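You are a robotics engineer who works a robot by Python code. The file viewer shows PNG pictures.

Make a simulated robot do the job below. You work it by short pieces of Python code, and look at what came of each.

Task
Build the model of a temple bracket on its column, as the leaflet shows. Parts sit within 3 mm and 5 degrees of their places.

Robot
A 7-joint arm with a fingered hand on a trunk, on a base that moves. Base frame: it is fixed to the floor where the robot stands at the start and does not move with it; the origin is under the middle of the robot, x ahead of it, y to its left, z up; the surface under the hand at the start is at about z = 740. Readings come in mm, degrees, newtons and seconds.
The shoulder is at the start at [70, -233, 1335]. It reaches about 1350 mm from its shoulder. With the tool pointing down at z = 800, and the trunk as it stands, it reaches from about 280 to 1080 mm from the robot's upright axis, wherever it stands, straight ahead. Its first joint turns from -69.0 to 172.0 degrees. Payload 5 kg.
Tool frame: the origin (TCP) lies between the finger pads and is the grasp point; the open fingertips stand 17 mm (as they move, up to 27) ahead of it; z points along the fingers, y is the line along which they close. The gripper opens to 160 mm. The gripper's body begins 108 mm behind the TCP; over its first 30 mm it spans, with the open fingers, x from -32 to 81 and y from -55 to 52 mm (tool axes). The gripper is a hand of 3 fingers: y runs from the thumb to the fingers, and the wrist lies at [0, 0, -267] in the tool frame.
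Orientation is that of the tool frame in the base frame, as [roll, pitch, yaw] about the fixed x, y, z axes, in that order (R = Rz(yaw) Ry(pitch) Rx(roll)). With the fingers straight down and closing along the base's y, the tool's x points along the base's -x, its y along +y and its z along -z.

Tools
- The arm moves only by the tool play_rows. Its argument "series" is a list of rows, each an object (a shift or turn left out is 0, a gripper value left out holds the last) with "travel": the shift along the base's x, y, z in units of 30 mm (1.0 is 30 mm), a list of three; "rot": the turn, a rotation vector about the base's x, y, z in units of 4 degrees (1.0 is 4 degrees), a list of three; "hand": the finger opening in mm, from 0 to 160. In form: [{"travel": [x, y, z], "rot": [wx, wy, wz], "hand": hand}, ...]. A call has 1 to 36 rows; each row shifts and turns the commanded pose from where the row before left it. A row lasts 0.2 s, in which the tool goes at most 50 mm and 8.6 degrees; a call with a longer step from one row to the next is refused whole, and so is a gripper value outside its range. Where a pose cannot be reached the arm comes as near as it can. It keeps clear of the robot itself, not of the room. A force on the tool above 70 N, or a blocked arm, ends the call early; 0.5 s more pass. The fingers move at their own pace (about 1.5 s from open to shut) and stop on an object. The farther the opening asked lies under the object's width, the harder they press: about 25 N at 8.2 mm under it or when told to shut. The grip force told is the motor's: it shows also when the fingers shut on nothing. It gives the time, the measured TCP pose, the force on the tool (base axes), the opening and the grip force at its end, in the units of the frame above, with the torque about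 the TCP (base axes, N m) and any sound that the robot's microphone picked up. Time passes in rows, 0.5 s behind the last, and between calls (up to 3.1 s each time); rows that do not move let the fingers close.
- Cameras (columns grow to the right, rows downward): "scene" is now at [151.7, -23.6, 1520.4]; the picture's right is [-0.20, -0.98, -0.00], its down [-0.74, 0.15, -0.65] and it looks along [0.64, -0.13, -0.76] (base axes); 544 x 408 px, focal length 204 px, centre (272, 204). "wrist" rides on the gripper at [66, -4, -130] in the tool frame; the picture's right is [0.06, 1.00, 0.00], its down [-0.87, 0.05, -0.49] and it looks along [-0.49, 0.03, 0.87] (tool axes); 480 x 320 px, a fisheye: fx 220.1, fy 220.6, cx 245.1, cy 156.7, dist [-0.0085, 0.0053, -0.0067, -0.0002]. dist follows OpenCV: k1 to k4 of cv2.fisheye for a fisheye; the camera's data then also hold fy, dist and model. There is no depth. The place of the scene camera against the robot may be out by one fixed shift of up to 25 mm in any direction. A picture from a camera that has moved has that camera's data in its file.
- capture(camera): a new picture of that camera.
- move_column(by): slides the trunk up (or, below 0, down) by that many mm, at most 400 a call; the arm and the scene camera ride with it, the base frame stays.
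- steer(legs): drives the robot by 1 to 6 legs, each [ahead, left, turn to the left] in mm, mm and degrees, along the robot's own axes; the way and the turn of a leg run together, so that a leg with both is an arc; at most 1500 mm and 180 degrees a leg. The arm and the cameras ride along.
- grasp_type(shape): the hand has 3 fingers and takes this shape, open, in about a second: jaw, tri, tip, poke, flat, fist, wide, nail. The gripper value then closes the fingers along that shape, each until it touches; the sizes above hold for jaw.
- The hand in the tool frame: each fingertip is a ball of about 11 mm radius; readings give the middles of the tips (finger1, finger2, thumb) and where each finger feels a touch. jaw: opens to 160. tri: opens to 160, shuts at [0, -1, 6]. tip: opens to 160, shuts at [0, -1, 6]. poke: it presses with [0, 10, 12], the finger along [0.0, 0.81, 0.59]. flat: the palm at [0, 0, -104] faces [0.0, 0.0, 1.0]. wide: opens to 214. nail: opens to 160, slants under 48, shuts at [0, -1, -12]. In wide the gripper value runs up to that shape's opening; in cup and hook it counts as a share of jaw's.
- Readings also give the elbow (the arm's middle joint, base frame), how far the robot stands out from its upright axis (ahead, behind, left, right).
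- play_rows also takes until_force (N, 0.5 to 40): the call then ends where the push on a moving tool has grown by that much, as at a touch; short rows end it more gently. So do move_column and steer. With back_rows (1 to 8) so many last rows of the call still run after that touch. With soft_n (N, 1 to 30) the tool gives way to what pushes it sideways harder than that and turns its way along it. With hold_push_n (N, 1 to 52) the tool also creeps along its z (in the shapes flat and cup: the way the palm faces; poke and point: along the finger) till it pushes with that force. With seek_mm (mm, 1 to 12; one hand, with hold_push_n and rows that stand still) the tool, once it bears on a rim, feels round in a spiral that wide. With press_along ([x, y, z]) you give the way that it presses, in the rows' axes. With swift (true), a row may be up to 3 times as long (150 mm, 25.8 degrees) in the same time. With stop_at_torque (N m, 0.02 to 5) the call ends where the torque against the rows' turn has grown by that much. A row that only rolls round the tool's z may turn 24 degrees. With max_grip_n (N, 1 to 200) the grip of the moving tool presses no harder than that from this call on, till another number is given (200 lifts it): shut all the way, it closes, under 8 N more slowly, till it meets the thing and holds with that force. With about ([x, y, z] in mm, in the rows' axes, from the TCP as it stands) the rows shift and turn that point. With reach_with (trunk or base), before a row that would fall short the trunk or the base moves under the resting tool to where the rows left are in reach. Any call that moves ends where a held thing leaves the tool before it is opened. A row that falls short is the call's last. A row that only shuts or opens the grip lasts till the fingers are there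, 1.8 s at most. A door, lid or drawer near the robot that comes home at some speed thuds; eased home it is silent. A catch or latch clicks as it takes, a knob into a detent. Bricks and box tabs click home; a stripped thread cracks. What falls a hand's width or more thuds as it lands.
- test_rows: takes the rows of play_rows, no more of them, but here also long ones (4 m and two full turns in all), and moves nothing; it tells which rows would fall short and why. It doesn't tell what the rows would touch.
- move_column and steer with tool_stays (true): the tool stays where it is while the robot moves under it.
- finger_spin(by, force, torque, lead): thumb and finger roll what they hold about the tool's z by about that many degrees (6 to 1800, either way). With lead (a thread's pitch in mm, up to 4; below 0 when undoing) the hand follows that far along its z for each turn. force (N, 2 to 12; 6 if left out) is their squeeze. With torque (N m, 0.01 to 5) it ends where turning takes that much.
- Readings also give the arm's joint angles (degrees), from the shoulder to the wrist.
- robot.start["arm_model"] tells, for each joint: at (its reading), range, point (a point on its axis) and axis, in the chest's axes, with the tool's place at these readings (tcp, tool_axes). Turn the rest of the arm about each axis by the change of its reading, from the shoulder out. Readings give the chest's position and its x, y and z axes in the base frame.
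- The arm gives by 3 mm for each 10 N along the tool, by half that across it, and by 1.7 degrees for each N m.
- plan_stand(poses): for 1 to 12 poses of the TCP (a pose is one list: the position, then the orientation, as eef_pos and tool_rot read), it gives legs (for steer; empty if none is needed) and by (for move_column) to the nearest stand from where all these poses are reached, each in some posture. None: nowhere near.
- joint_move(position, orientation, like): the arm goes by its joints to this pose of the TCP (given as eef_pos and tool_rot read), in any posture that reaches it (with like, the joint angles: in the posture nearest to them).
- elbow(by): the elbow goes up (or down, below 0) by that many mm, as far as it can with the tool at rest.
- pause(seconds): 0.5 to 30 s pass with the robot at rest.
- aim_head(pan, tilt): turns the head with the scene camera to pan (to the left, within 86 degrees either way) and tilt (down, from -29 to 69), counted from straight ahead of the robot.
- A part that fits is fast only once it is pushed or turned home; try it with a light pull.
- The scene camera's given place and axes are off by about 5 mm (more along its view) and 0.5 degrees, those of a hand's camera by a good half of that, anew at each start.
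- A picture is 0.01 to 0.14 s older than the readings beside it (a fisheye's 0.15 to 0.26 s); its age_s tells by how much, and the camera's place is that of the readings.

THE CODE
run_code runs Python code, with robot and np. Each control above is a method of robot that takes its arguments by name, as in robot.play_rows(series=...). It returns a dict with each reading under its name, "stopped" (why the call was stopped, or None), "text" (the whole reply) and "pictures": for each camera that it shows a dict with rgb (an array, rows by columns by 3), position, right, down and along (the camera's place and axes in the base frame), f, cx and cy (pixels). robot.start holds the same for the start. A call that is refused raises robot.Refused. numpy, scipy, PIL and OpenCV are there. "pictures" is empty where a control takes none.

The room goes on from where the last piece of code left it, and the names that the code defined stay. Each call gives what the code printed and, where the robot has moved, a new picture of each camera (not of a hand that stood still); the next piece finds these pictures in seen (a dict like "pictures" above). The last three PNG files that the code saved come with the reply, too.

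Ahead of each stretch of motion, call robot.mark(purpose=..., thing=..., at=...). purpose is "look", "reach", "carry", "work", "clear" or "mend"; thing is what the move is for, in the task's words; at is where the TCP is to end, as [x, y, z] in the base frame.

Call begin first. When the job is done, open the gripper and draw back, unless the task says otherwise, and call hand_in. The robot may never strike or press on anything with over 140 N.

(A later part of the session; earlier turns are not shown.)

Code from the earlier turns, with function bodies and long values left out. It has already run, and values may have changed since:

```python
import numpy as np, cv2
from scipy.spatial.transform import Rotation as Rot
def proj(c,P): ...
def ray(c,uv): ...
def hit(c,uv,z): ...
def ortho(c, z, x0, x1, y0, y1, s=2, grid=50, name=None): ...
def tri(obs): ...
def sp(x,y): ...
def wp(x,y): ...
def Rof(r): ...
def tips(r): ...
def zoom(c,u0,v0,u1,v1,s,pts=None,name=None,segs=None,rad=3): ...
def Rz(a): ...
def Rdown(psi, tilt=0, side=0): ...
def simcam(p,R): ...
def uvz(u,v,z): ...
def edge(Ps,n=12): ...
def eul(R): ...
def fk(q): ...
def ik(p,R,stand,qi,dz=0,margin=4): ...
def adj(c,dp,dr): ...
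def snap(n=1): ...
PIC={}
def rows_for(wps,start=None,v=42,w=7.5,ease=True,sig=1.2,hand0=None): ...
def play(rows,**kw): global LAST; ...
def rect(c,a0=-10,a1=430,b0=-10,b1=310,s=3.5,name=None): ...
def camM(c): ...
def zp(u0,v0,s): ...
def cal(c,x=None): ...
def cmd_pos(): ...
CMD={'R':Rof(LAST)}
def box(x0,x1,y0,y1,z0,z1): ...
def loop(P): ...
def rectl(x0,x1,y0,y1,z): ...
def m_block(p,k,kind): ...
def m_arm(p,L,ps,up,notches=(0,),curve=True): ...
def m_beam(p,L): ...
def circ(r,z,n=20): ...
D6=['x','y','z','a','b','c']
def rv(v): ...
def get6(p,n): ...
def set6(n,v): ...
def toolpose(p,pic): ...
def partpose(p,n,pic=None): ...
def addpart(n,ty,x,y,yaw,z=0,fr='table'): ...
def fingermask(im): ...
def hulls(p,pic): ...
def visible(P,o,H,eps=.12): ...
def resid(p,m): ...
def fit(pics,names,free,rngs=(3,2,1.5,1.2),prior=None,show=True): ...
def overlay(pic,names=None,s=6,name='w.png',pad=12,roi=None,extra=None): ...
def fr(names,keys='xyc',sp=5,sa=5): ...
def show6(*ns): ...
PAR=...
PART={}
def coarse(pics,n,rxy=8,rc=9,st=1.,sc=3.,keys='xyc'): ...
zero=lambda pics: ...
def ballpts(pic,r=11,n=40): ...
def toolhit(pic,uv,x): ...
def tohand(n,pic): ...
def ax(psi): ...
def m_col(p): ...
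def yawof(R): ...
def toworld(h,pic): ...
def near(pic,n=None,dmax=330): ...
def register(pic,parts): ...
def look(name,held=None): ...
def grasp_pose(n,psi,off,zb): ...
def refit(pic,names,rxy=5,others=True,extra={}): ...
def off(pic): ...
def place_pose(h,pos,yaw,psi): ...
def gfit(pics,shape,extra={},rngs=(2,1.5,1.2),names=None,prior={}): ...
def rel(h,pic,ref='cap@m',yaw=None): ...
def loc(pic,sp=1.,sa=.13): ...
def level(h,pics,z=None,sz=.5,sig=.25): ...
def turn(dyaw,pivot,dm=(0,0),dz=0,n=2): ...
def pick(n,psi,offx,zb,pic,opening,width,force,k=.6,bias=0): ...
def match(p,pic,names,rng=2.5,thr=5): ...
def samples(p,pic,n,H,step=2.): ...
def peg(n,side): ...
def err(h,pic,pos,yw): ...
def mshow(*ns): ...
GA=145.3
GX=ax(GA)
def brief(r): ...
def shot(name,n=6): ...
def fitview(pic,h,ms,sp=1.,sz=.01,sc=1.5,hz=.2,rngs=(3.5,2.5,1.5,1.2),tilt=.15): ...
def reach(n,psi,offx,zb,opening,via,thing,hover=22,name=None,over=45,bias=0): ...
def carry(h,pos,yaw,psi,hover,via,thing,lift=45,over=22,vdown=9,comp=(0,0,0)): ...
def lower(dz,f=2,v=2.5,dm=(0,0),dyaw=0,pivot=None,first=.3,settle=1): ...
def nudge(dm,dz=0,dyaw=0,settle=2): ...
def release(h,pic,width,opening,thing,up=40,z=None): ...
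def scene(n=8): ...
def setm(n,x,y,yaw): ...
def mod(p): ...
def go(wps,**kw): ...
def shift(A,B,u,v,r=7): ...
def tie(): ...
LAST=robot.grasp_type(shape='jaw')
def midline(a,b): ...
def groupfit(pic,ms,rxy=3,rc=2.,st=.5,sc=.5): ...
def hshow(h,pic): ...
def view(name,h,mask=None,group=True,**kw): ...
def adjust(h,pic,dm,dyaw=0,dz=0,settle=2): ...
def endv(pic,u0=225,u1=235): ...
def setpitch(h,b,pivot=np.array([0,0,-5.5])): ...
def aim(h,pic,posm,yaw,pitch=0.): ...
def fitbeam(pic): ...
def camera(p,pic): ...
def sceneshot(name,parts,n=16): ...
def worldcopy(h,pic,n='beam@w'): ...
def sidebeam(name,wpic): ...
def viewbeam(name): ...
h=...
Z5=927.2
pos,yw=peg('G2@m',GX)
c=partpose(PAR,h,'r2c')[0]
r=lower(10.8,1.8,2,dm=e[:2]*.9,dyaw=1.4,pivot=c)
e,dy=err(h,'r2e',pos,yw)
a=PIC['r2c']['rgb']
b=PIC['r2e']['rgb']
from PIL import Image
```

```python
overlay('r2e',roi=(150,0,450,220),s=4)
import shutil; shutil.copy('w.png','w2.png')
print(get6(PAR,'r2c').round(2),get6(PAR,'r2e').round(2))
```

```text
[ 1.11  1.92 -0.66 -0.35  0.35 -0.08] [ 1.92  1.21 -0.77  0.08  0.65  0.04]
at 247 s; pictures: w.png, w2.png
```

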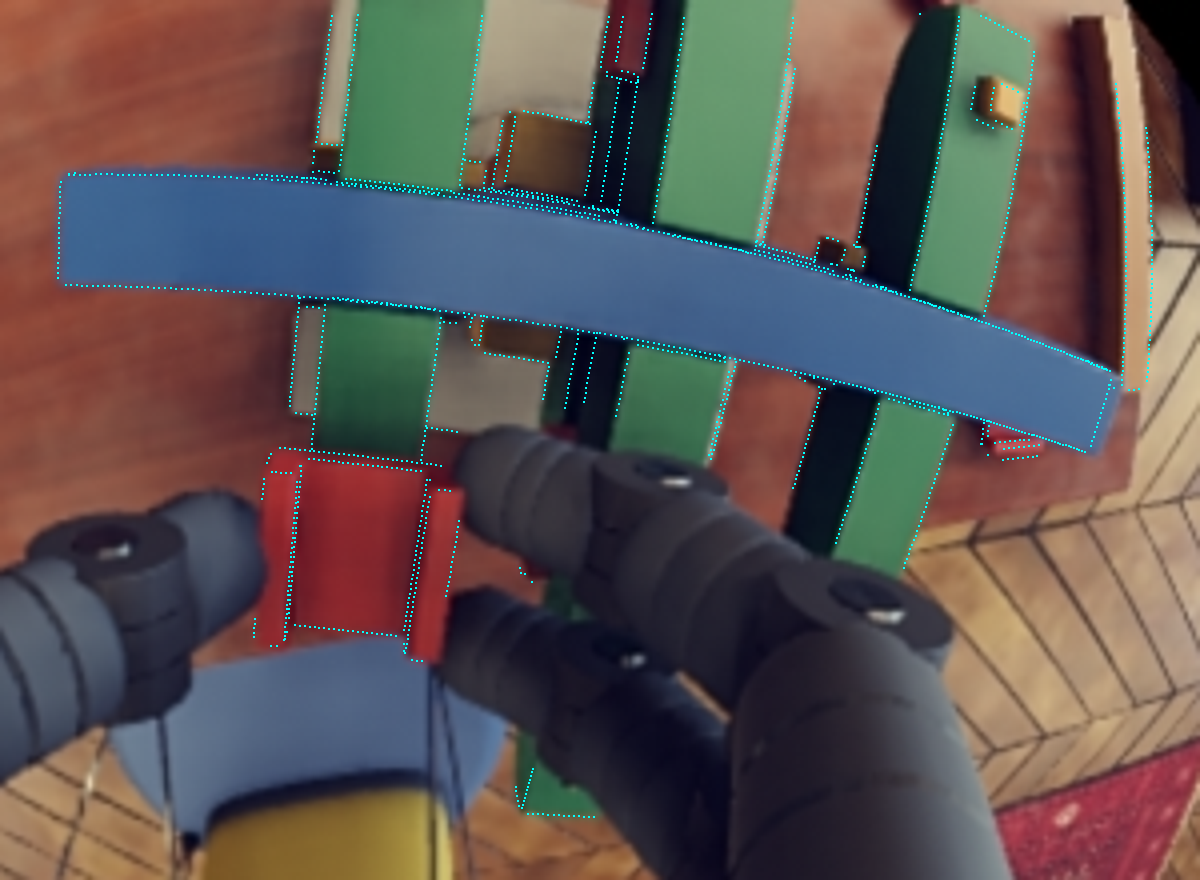

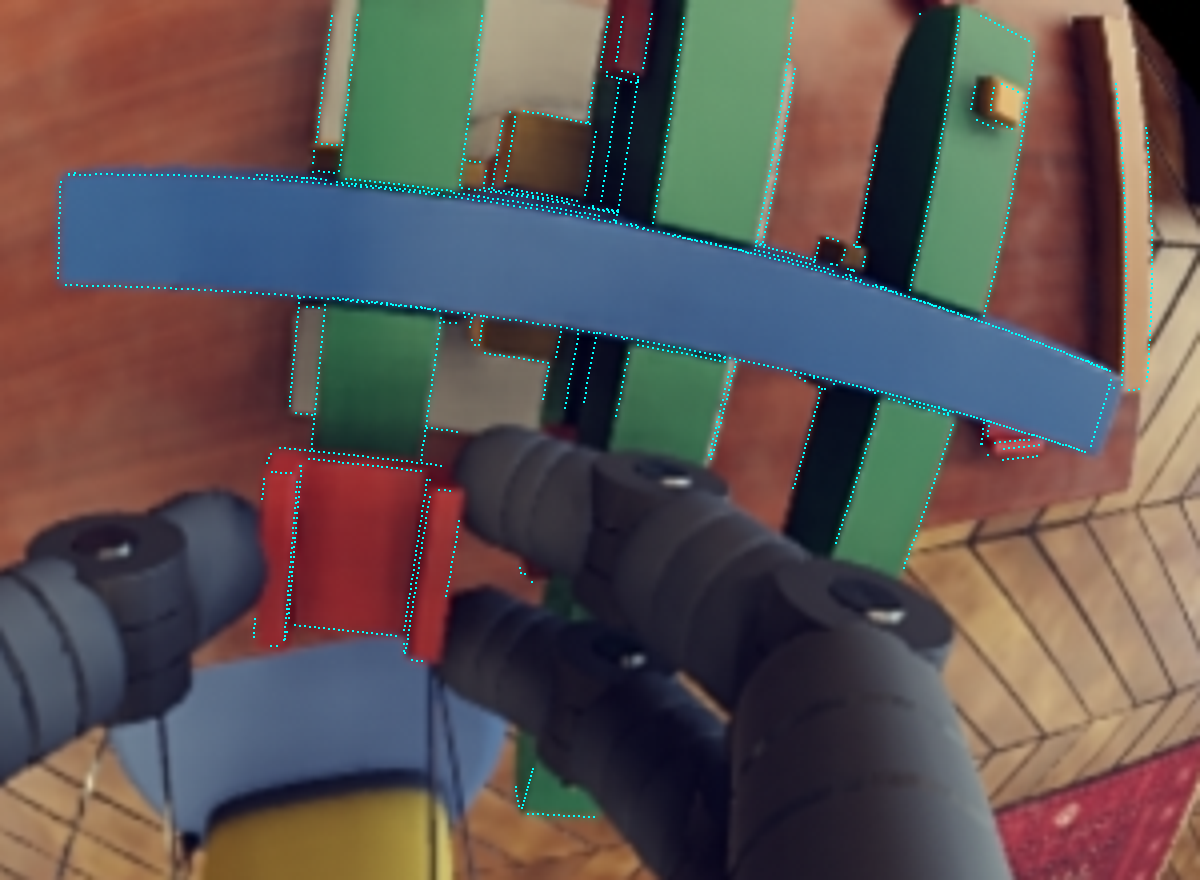

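```python
FR=['LG@m','G2@m','G3@m','BL@m']
def frame_nominal():
    setm('LG@m',0.2,-0.25,.5); setm('G2@m',-0.3,-54.6,.55); setm('G3@m',-0.3,54.1,.45); setm('BL@m',-0.2,-0.5,.55)
def rigid(pic,names,sp=4,sa=3):
    """motion of 'names' as a rigid body against the fixed parts, and the held part in the body's own (undisturbed) axes"""
    keep=get6(PAR,pic).copy()
    stat=[n for n in near(pic,dmax=520) if PART[n][1]!='tool' and '@m' not in n]
    fit([pic],stat,fr([pic],D6,1.,.15),rngs=(3,2,1.5,1.2),show=False,prior=zero([pic])); P0,R0=toolpose(PAR,pic); s0=get6(PAR,pic).copy()
    fit([pic],names,fr([pic],D6,sp,sa),rngs=(3,2,1.5,1.2,1.2),show=False); P1,R1=toolpose(PAR,pic)
    Rm=R0@R1.T; c=np.r_[get6(PAR,'COL')[:2],926.]; sh=Rm@(c-P1)+P0-c
    print(pic,'static off',s0.round(2),'| frame shift',(Rz(GA).T@sh).round(2),'z leans',np.degrees((Rz(GA).T@Rm[:,2])[:2]).round(2),'yaw',round(np.degrees(Rot.from_matrix(Rm).as_rotvec()[2]),2))
    hs=[n for n in PIC[pic]['parts'] if PART[n][1]=='tool']
    for x in hs: hshow(x,pic)
    out=get6(PAR,pic).copy(); set6(pic,keep); return out
frame_nominal()
for p_ in ['r2c','r2e']: o=rigid(p_,FR)
keep=get6(PAR,'r2e').copy(); set6('r2e',o); overlay('r2e',roi=(150,0,450,220),s=4); set6('r2e',keep)
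```

```text
r2c static off [-0.14  1.03  0.42 -0.06  0.05  0.01] | frame shift [0.29 1.21 0.92] z leans [0.04 0.39] yaw 0.15
held [ 54.25 -55.75 936.4 ] yaw -1.47 tilt [-0.25 -0.26] off [ 0.4 -1.5 -0.9]
r2e static off [ 0.49  1.61 -0.33 -0.13  0.07  0.08] | frame shift [1.61 0.73 2.51] z leans [1.04 1.4 ] yaw 0.19
held [ 52.24 -54.72 926.87] yaw -0.19 tilt [-1.36 -1.22] off [-1.6 -2.6 -2.5]
at 247 s; pictures: w.png
```

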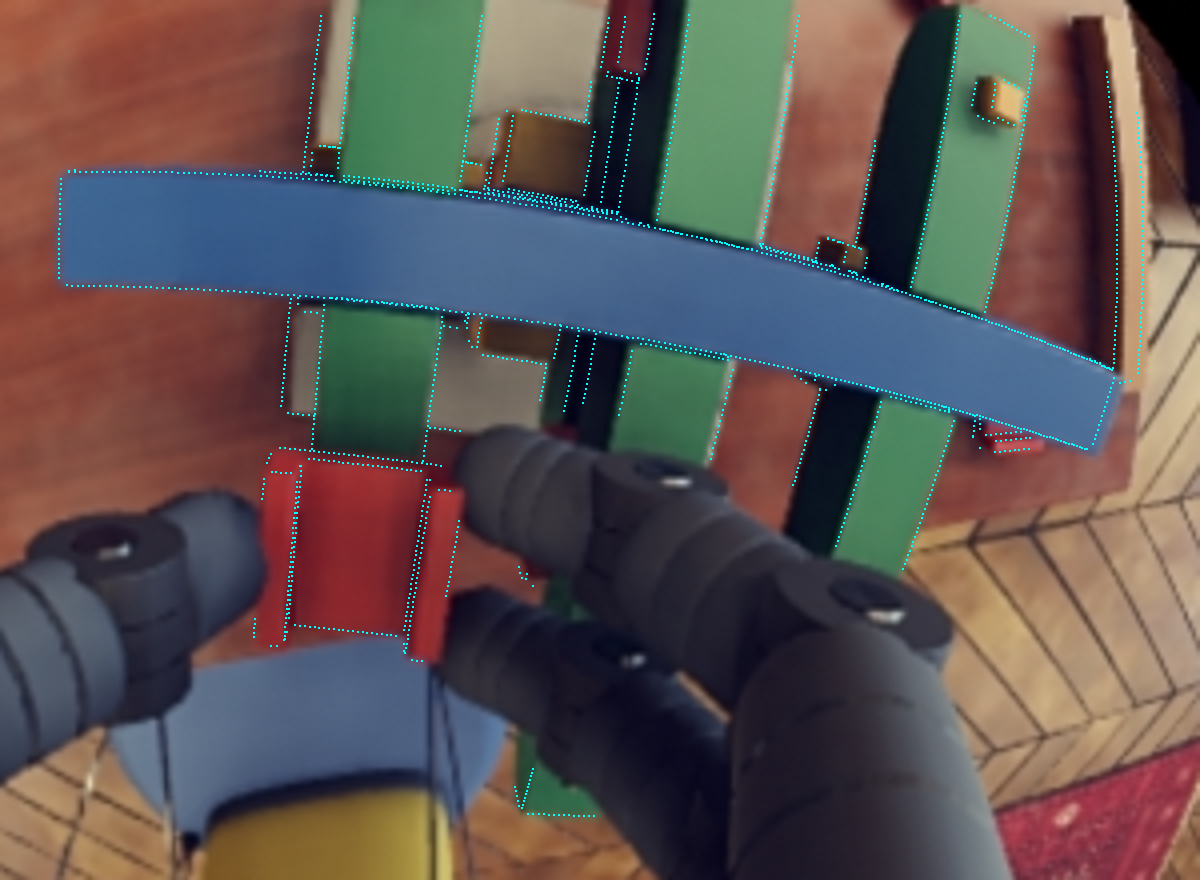

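```python
def parts6(pic,names,sz=3,sa=3,reset=True):
    keep={n:get6(PAR,n).copy() for n in names}; kp=get6(PAR,pic).copy()
    stat=[n for n in near(pic,dmax=520) if PART[n][1]!='tool' and n not in names]
    fit([pic],stat,fr([pic],D6,1.,.15),rngs=(3,2,1.5,1.2),show=False,prior=zero([pic]))
    free={**fr([pic],D6,.3,.05),**fr(names,'xyc',1.,1.),**fr(names,'zab',sz,sa)}
    fit([pic],stat+names,free,rngs=(3,2.5,2,1.5,1.2),show=False)
    for n in names:
        t,R=partpose(PAR,n); print(' ',n,mod(t).round(2),'yaw',round((yawof(R)-GA+45)%90-45,2),'leans',np.degrees((Rz(GA).T@R[:,2])[:2]).round(2))
    for x in PIC[pic]['parts']:
        if PART[x][1]=='tool': hshow(x,pic)
    overlay(pic,roi=(150,0,450,220),s=4)
    if reset:
        for n in names: set6(n,keep[n])
        set6(pic,kp)
frame_nominal()
for p_ in ['r2c','r2e']: print(p_); parts6(p_,FR)
```

```text
r2c
  LG@m [  0.48   0.06 901.45] yaw 0.62 leans [-0.05  1.72]
  G2@m [ -0.47 -54.32 902.27] yaw 0.96 leans [-0.16  0.95]
  G3@m [ -0.57  53.73 903.55] yaw 0.29 leans [-0.54  0.71]
  BL@m [ -0.34  -0.93 903.32] yaw 0.92 leans [-0.62 -1.72]
held [ 54.08 -54.87 937.65] yaw -1.28 tilt [-0.37  0.02] off [ 0.2 -0.5  0.4]
r2e
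  LG@m [  0.29  -0.18 901.92] yaw 0.44 leans [-0.66  0.74]
  G2@m [ -0.32 -54.43 903.46] yaw 0.51 leans [3.83 0.35]
  G3@m [ -0.54  53.63 903.45] yaw 0.0 leans [-0.05  0.72]
  BL@m [ -0.42   0.29 907.46] yaw 0.58 leans [1.68 1.47]
held [ 53.29 -54.23 929.67] yaw 0.07 tilt [-0.5   0.05] off [-0.2 -1.7  0.3]
at 247 s; pictures: w.png
```

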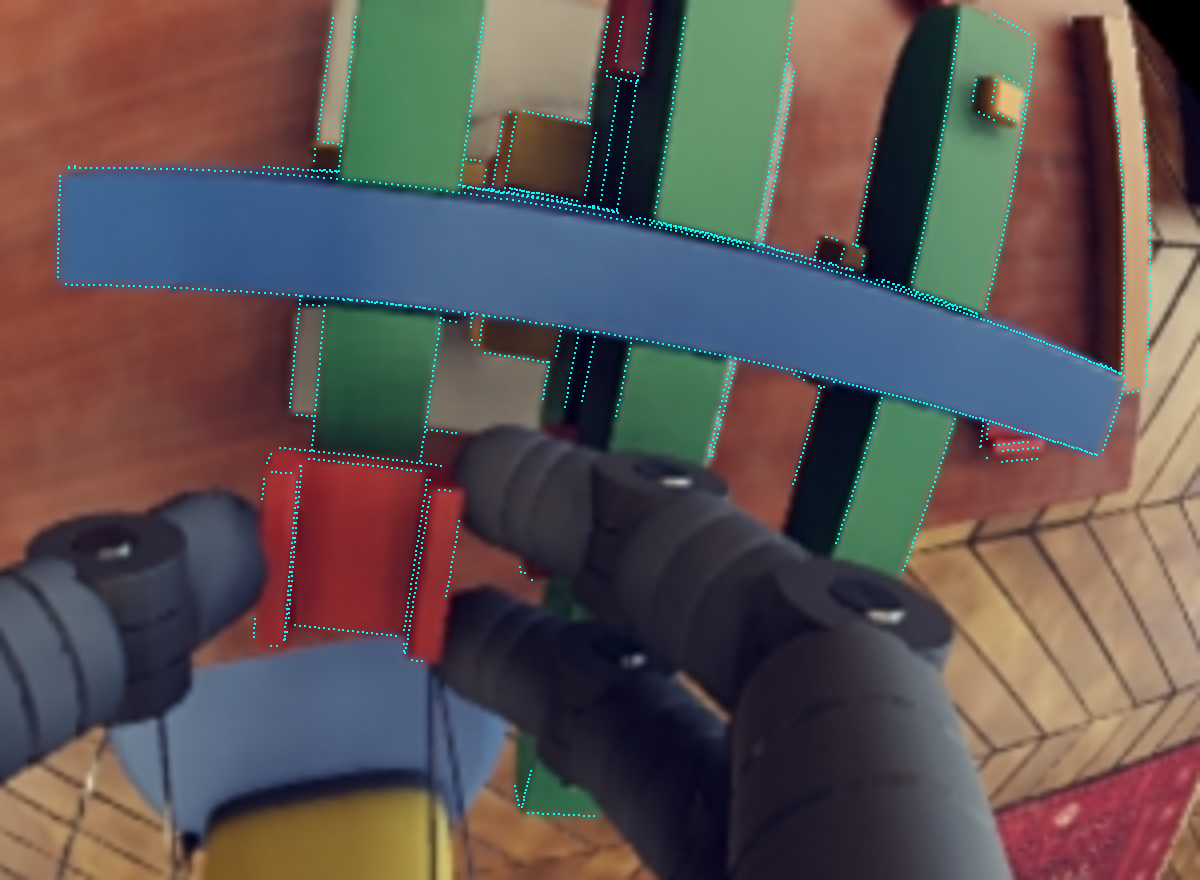

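```python
robot.mark(purpose="mend",thing="red block",at=(CMD['p']+[0,0,-2.5]).round().tolist())
r=go([(CMD['p']+Rz(GA)@np.array([.2,0,2.0]),Rz(.3)@CMD['R'],None,10),(CMD['p']+Rz(GA)@np.array([1.0,0.1,4.0]),None,None,10)],ease=False,settle=2)
frame_nominal(); look('r2f',h); parts6('r2f',FR); view('r2f',h); e,dy=err(h,'r2f',*peg('G2@m',GX))
```

```text
t 247.6 pos [655.4, -139.6, 951.9] rot [-179.9, 0.0, -31.4] F [-0.1, 0.2, -0.1] w 29.1 grip 9.9 q7 -82.6  mean force: [0.13, 0.01, 0.13] touch: [[15.1, 15.8, 6.1], [-15.0, 14.6, 6.2], [0.8, -16.5, 3.9]]
  LG@m [ -0.02  -0.33 902.46] yaw 0.28 leans [-0.78  1.01]
  G2@m [ -0.12 -54.37 903.5 ] yaw 0.53 leans [0.36 0.65]
  G3@m [ -0.35  53.62 903.59] yaw -0.16 leans [-0.99  0.65]
  BL@m [  0.07  -1.03 904.31] yaw 0.56 leans [ 0.67 -1.26]
held [ 54.07 -52.93 933.49] yaw 0.54 tilt [-0.01 -0.3 ] off [-0.3 -0.6  0.1]
group [0.4 0.3] 0.0
cap@m [ -0.11  -0.39 839.88] yaw -0.15 | G1@m [  0.4   -0.39 864.29] yaw 0.57 | BS@m [  0.4   -0.39 864.3 ] yaw 0.92 | R4@m [-54.17  -0.68 889.9 ] yaw -0.59 | R6@m [ 54.64   0.16 889.9 ] yaw 0.21 | Y1@m [  0.4  -53.88 889.9 ] yaw 0.44 | Y2@m [ -0.34  54.23 889.9 ] yaw 0.16 | LG@m [  1.14   0.19 901.8 ] yaw 0.58 | G2@m [ -0.05 -53.97 901.8 ] yaw 0.48 | G3@m [  0.56  54.63 901.8 ] yaw 0.5 | BL@m [  0.46  -0.96 901.8 ] yaw 0.48 | 
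held [ 53.81 -52.76 932.76] yaw 0.72 tilt [-0.2  -0.36] off [-0.5 -0.5 -0.6]
to go (model axes) [ 0.24 -0.75 -6.46] yaw -0.24 tilt [-0.2  -0.36] off [-0.5 -0.5 -0.6]
at 248 s; pictures: scene, wrist, w.png
```

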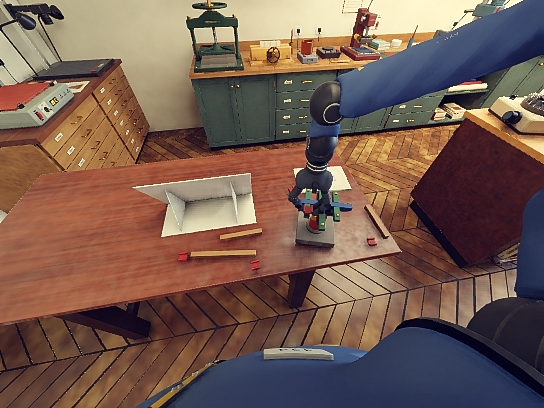

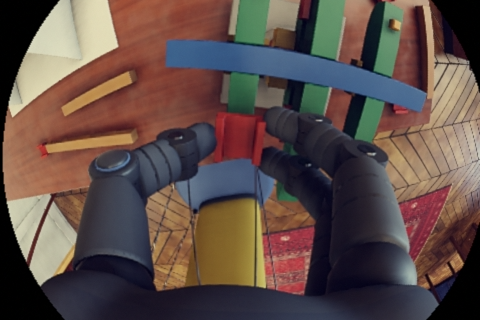

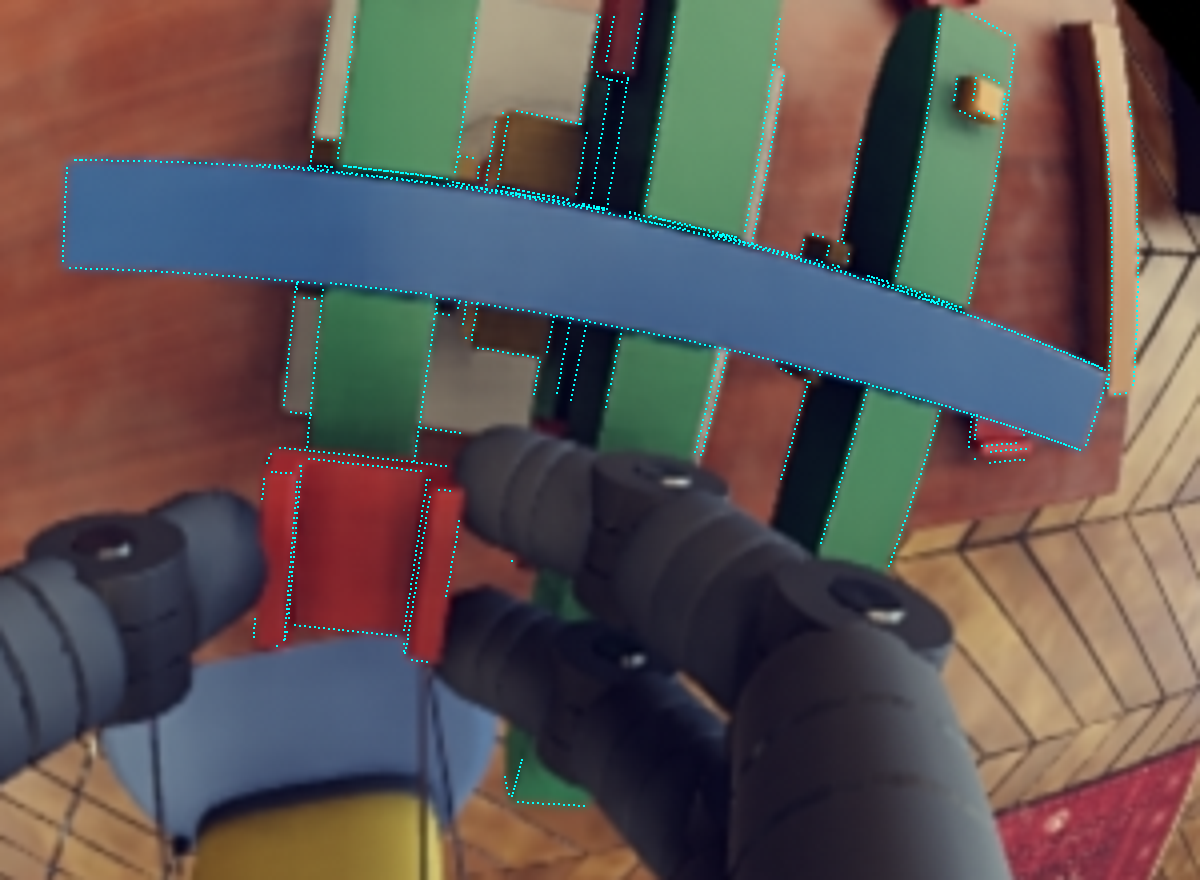

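```python
robot.mark(purpose="carry",thing="red block",at=(CMD['p']+[0,0,-6]).round().tolist())
r=lower(3.0,1.5,1.5,dm=(.35,-.3),first=.1,settle=2)
frame_nominal(); look('r2g',h); parts6('r2g',FR)
```

```text
t 248.8 pos [655.9, -140.2, 951.6] rot [-179.9, 0.1, -31.4] F [-0.4, 0.0, 0.1] w 29.1 grip 10.5 q7 -82.7  mean force: [-0.24, 0.86, 0.72] touch: [[15.2, 15.7, 6.4], [-15.2, 14.2, 6.0], [0.1, -16.3, 3.6]]
  LG@m [ -0.06  -0.25 902.37] yaw 0.21 leans [-0.6   0.94]
  G2@m [ -0.19 -54.33 903.16] yaw 0.37 leans [0.38 0.49]
  G3@m [ -0.3   53.84 903.09] yaw 0.04 leans [-0.09  0.92]
  BL@m [  0.42  -1.49 903.48] yaw 0.21 leans [ 0.4  -1.58]
held [ 54.85 -53.51 930.75] yaw 0.54 tilt [-0.16 -0.08] off [ 0.2 -0.9  0.4]
at 249 s; pictures: scene, wrist, w.png
```

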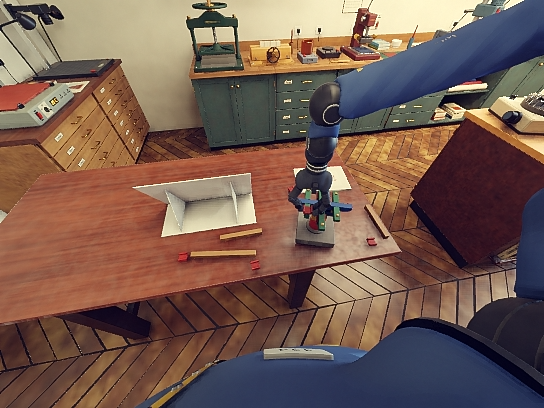

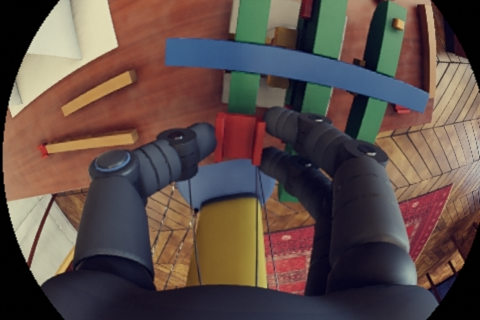

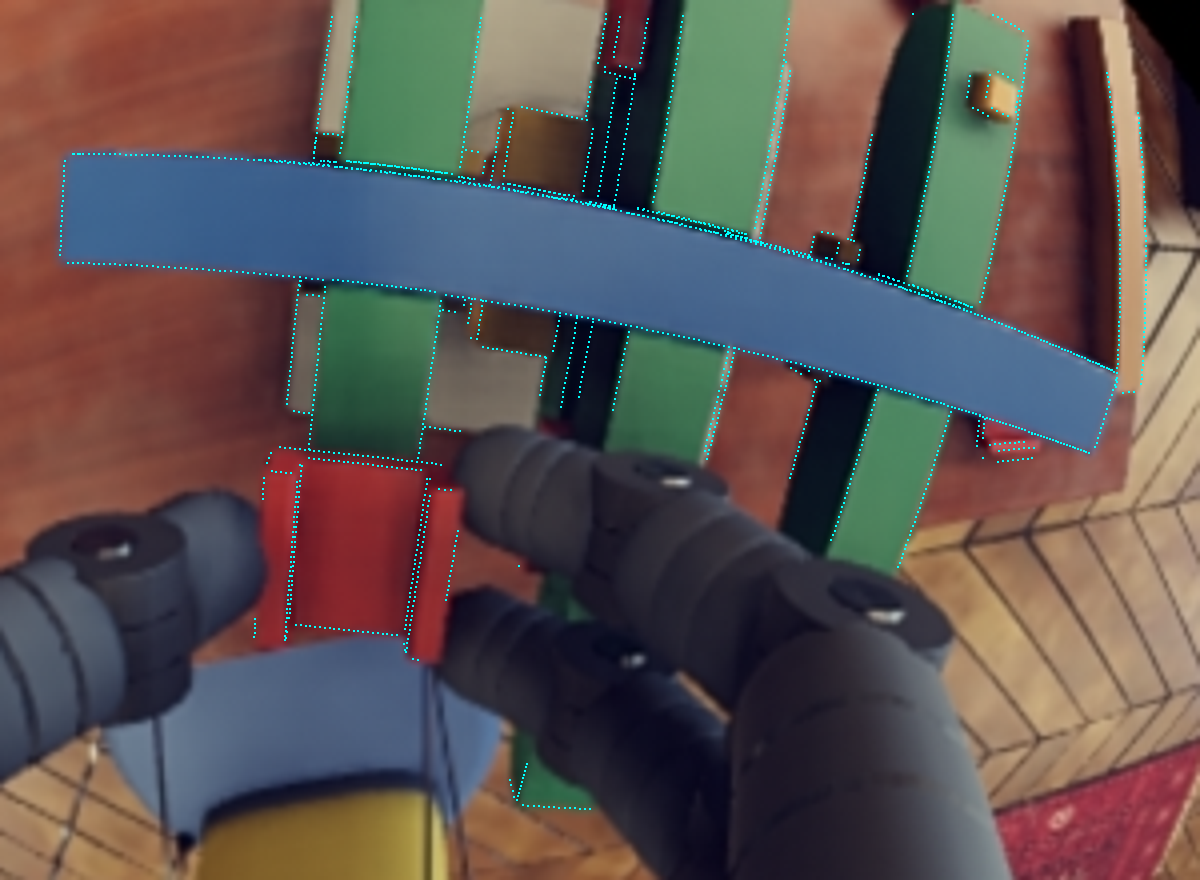

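```python
r=lower(3.4,1.5,1.7,first=0,settle=2)
frame_nominal(); look('r2h',h); parts6('r2h',FR)
```

```text
t 250.1 pos [655.6, -139.9, 946.5] rot [-179.9, 0.0, -31.4] F [0.5, 0.6, 0.6] w 29.1 grip 9.5 q7 -82.8 stopped in row 4: the force on the tool changed by as much a mean force: [-1.1, 1.02, 1.3] touch: [[15.5, 16.5, 6.3], [-14.5, 15.4, 6.2], [0.2, -16.0, 4.0]]
   cmd now [ 656.1 -139.4  946.2]
  LG@m [ -0.61   0.29 903.68] yaw 0.16 leans [ 0.02 -1.21]
  G2@m [ -0.65 -54.4  902.51] yaw 0.41 leans [0.24 0.4 ]
  G3@m [ -0.53  53.66 903.27] yaw 0.25 leans [0.49 0.77]
  BL@m [  0.16  -1.37 903.22] yaw -0.01 leans [ 0.1  -1.07]
held [ 54.56 -53.77 926.96] yaw 0.55 tilt [-0.13 -0.09] off [ 0.2 -1.4  0. ]
at 250 s; pictures: scene, wrist, w.png
```

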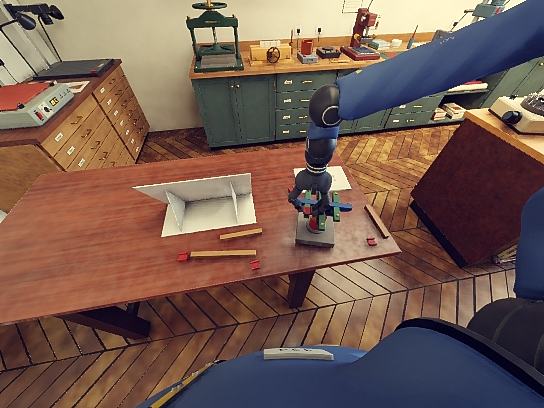

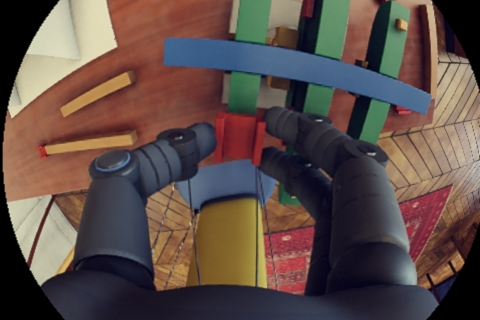

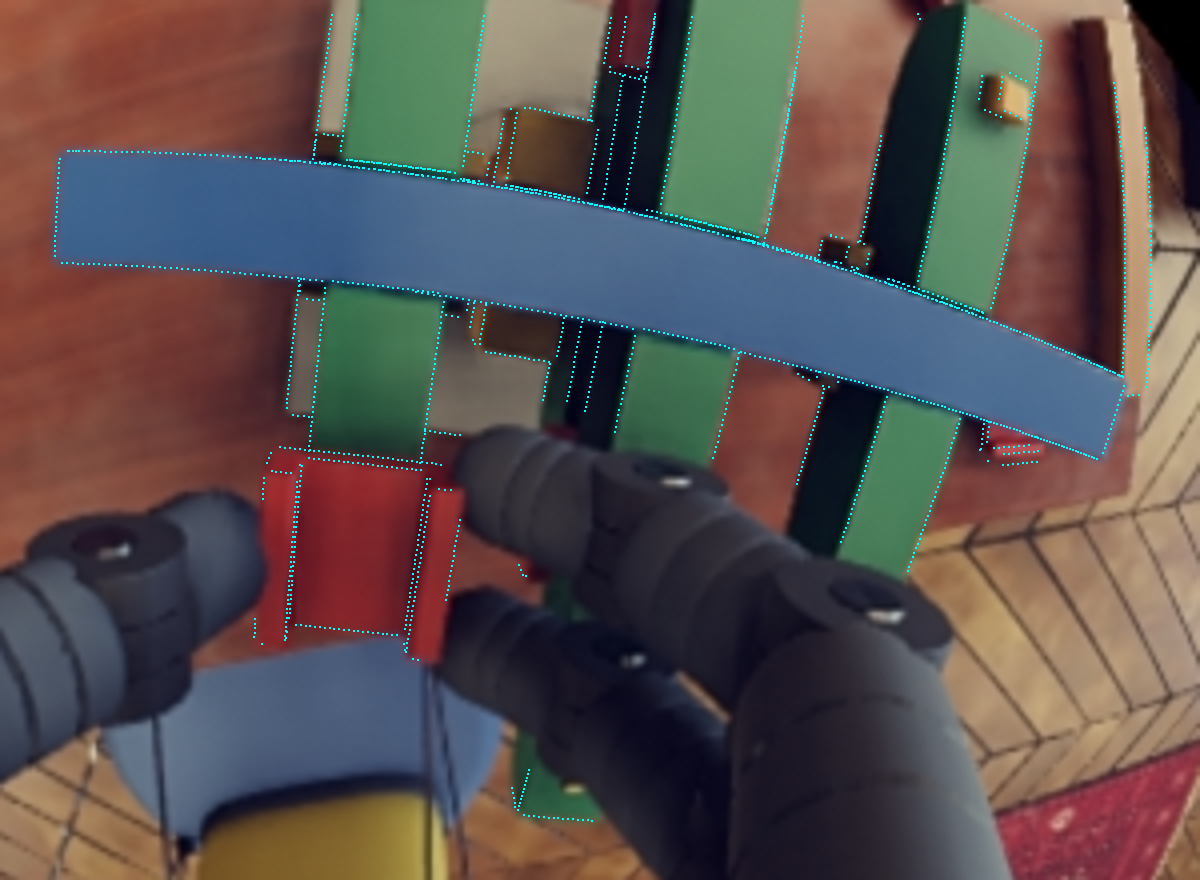

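```python
frame_nominal(); view('r2h',h)
n=release(h,'r2h',29.1,43,'red block',z=927.0)
t,R=partpose(PAR,'R1'); Rg=Rdown(260.15); yv=Rg[:,1]
pd=t+33*yv; pd[2]=781
robot.mark(purpose="reach",thing="red block",at=[round(pd[0]),round(pd[1]),771])
p=CMD['p']
r=go([(p+[0,0,32],None,43,16),(np.array([642,-70,985.]),Rdown(310),43),(np.array([606,60,900.]),Rdown(270),43),(pd+[0,0,40],Rg,43),(pd+[0,0,14],Rg,43,26),(pd,Rg,43,10)],settle=1)
if r and not r['stopped']:
    look('r1p'); old=get6(PAR,'R1'); refit('r1p',['R1']); print((get6(PAR,'R1')-old).round(2),off('r1p')); overlay('r1p',roi=(60,40,380,280),s=3)
print(LAST['fingertips'])
```

```text
group [0. 0.] 0.0
cap@m [ -0.19  -0.5  839.88] yaw 0.15 | G1@m [  0.54  -0.5  864.29] yaw 0.98 | BS@m [  0.54  -0.5  864.3 ] yaw 0.73 | R4@m [-54.21  -0.8  889.9 ] yaw -0.58 | R6@m [ 54.64   0.16 889.9 ] yaw 0.21 | Y1@m [  0.03 -53.92 889.9 ] yaw 0.65 | Y2@m [ -0.34  54.04 889.9 ] yaw 0.25 | LG@m [  0.59   0.14 901.8 ] yaw 0.81 | G2@m [ -0.41 -54.23 901.8 ] yaw 0.8 | G3@m [  0.11  54.47 901.8 ] yaw 0.36 | BL@m [ -0.03  -1.17 901.8 ] yaw 0.41 | 
held [ 54.82 -53.29 926.25] yaw 1.03 tilt [-0.28 -0.13] off [ 0.2 -0.9 -0.7]
t 251.6 pos [655.6, -139.9, 946.3] rot [-179.9, 0.0, -31.4] F [-0.2, 0.2, -0.2] w 43.3 grip 0.0 q7 -82.8  mean force: [-0.03, 0.14, 0.3]
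t 255.6 pos [595.1, 94.9, 781.4] rot [179.9, 0.2, -100.0] F [-0.2, -0.7, -0.1] w 43.4 grip 0.1 q7 13.4 
fit n 285 med|r| 0.11
[-0.21 -0.01  0.    0.    0.    0.44] (array([-0.09782106,  0.2857027 ,  0.24865703]), array([ 0.10959241,  0.06901244, -0.1512468 ]))
[[15.0, 31.8, 5.9], [-14.7, 32.7, 7.3], [-0.5, -34.4, 5.1]]
at 256 s; pictures: scene, wrist, w.png
```

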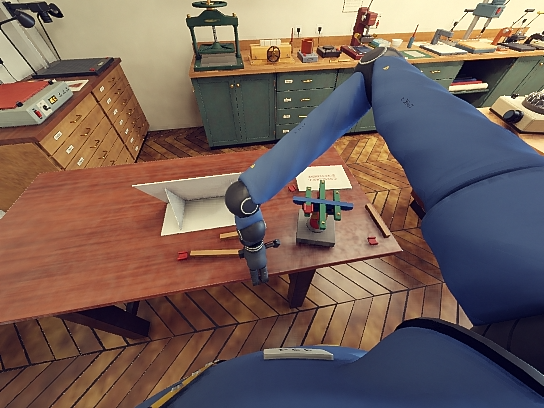

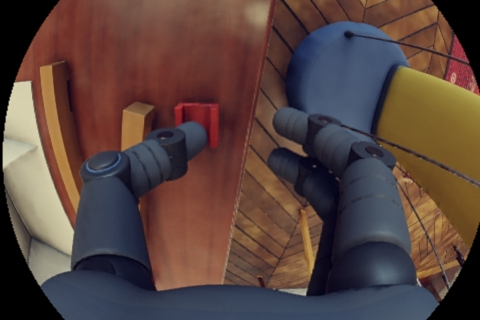

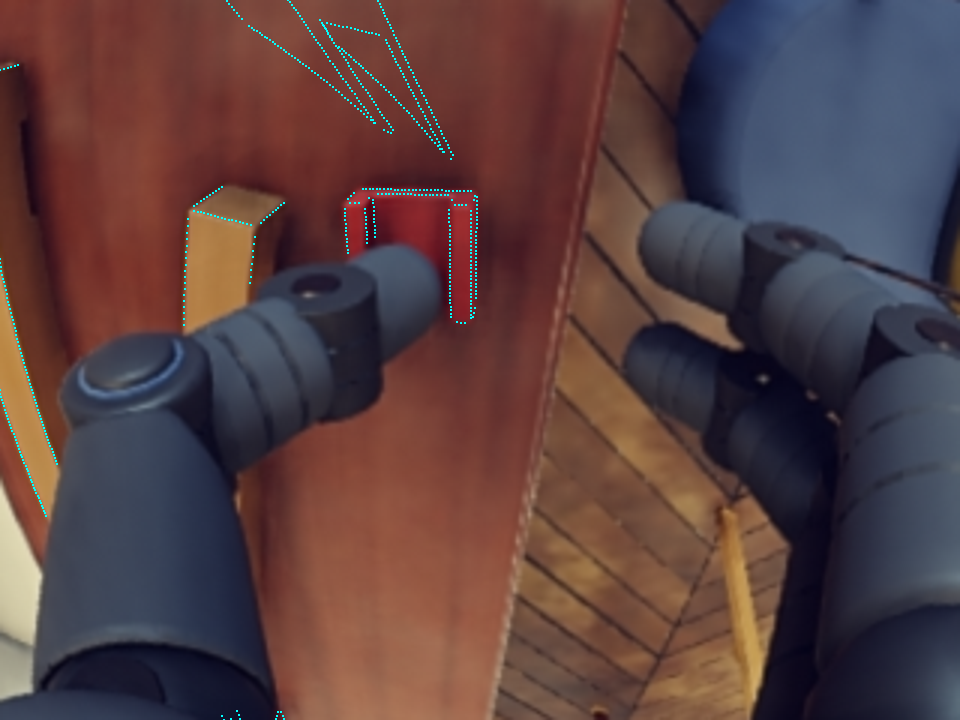

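```python
t,R=partpose(PAR,'R1'); yv=CMD['R'][:,1]
tg=t+35*yv; tg[2]=766
robot.mark(purpose="work",thing="red block",at=(tg+14*yv+[0,0,5]).round().tolist())
r=go([(np.r_[tg[:2],777],None,None,5),(tg,None,None,2.5)],ease=False,until_force=2.0)
print(r['stopped'],CMD['p'])
```

```text
t 257.5 pos [592.0, 94.3, 770.5] rot [180.0, 0.2, -100.0] F [0.1, -0.3, 1.0] w 43.7 grip 0.1 q7 13.0 stopped in row 6: the force on the tool changed by as much a touch: [-, -, [3.3, -36.1, 17.9]]
   cmd now [592.7  95.2 769.3]
stopped in row 6: the force on the tool changed by as much as was asked; the commanded pose now lies on the row's line, as far along as the tool got [592.74069388  95.15125344 769.3       ]
at 257 s; pictures: scene, wrist
```

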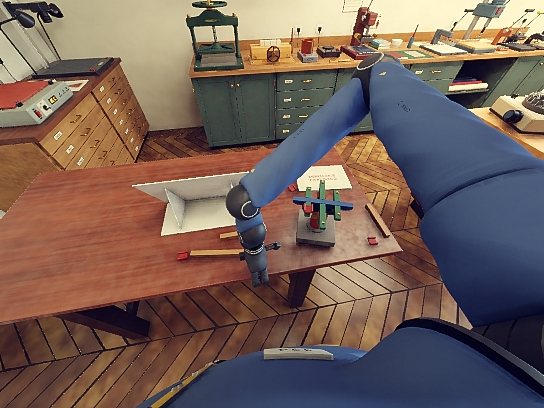

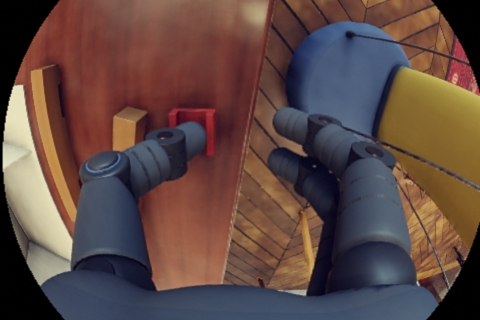

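```python
p=CMD['p'].copy()
t0=get6(PAR,'R1').copy(); PAR['R1.x']+=14*yv[0]; PAR['R1.y']+=14*yv[1]
r=go([(p+14.5*yv+[0,0,-.2],None,None,5)],ease=False,until_force=8)
if r and not r['stopped']:
    g,Rg=grasp_pose('R1',260,0,14.2)
    robot.mark(purpose="reach",thing="red block",at=g.round().tolist())
    p=CMD['p'].copy()
    r=go([(p+[0,0,13]-1*yv,None,None,10),(g+[0,0,22],Rg,43,14)],ease=False,settle=2)
    look('r1a'); old=get6(PAR,'R1'); refit('r1a',['R1']); print((get6(PAR,'R1')-old).round(2),get6(PAR,'R1').round(1),off('r1a')); overlay('r1a',roi=(60,40,380,280),s=3)
```

```text
t 258.6 pos [578.7, 98.2, 769.4] rot [-180.0, 0.1, -100.1] F [0.0, -0.2, 0.4] w 43.2 grip 0.0 q7 14.9 
t 260.3 pos [611.5, 91.2, 782.9] rot [179.9, 0.2, -99.9] F [0.3, 0.8, -0.1] w 43.2 grip 0.0 q7 10.7  mean force: [0.11, 0.08, -0.06]
fit n 372 med|r| 0.13
[-2.93  1.05  0.    0.    0.    0.89] [610.7  92.7   0.    0.    0.   81.5] (array([-0.8073752 ,  0.14771244,  0.21903763]), array([ 0.1426497 ,  0.0497025 , -0.48746812]))
at 260 s; pictures: scene, wrist, w.png
```

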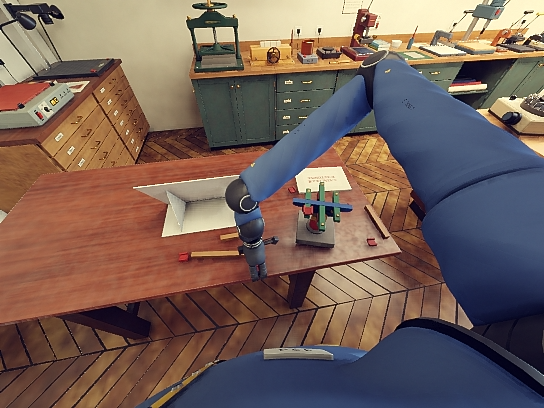

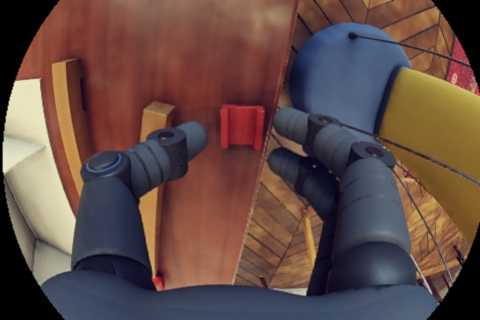

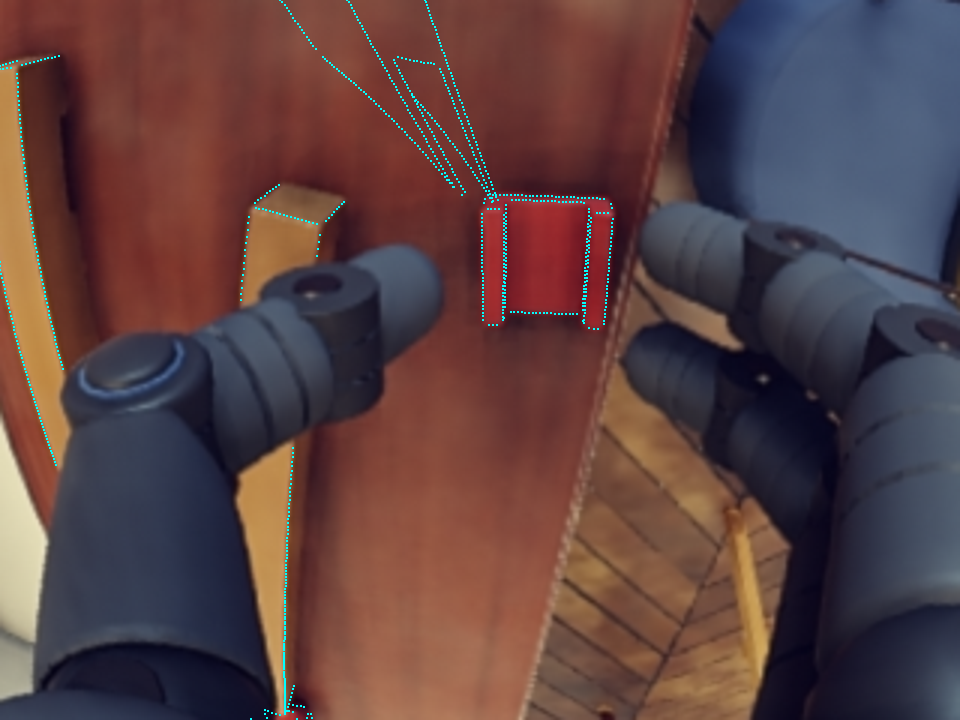

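```python
def crop(pic,roi,s=6,g=.6):
    x=PIC[pic]['rgb'][roi[1]:roi[3],roi[0]:roi[2]].astype(np.float32)/255
    return (cv2.resize(x**g,None,fx=s,fy=s,interpolation=cv2.INTER_CUBIC).clip(0,1)*255).astype(np.uint8)
Image.fromarray(np.hstack([crop('r1p',(20,50,180,230),5),crop('r1a',(40,50,200,230),5)])).save('c.png')
_near=near
def near(pic,n=None,dmax=330):
    c=camera(PAR,pic); out=[]
    for m in _near(pic,n,dmax):
        d=partpose(PAR,m,pic)[0]-c['position']
        if d@c['along']/np.linalg.norm(d)>0.15: out.append(m)
    return out
print(_near('r1a'),near('r1a'))
```

```text
['WL', 'W1', 'R1', 'R2@m'] ['WL', 'W1', 'R1']
at 260 s; pictures: c.png
```

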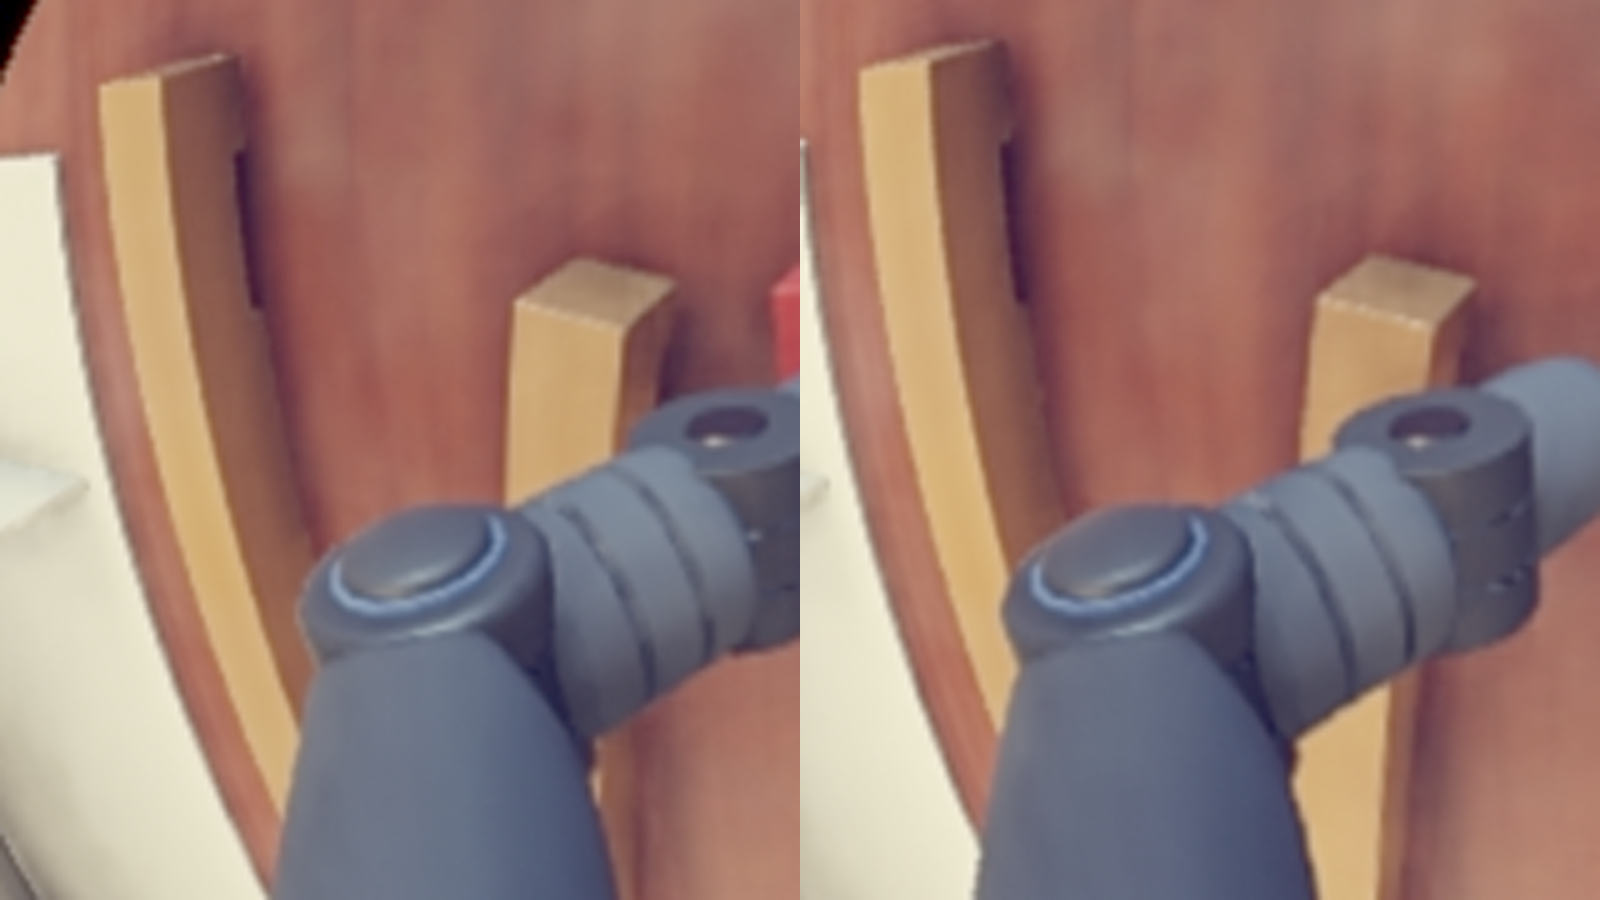

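```python
refit('r1a',['R1']); print(get6(PAR,'R1').round(2))
h=pick('R1',260,0,14.2,'r1a',43,29.1,10,k=.7)
overlay('r1b',roi=(120,60,380,300),s=4)
```

```text
fit n 372 med|r| 0.12
[610.77  92.71   0.     0.     0.    81.47]
t 261.6 pos [609.3, 92.5, 762.1] rot [-179.9, 0.2, -98.5] F [0.0, 0.0, 0.1] w 43.2 grip 0.0 q7 8.0 
t 262.6 pos [609.4, 92.5, 762.2] rot [-179.8, 0.2, -98.5] F [0.2, 0.6, 0.2] w 29.1 grip 9.6 q7 8.0  mean force: [-0.24, 0.1, -0.06] touch: [[15.0, 16.5, 5.5], [-15.1, 16.1, 5.9], [0.7, -15.4, 4.0]]
moved by grip [ 0.73  0.09  0.    0.    0.   -0.45] off [ 0.3 -0.2  0.3]
R1@h [ -0.35   0.27 -20.1   -0.16  -0.17 179.37]
at 263 s; pictures: scene, wrist, w.png
```

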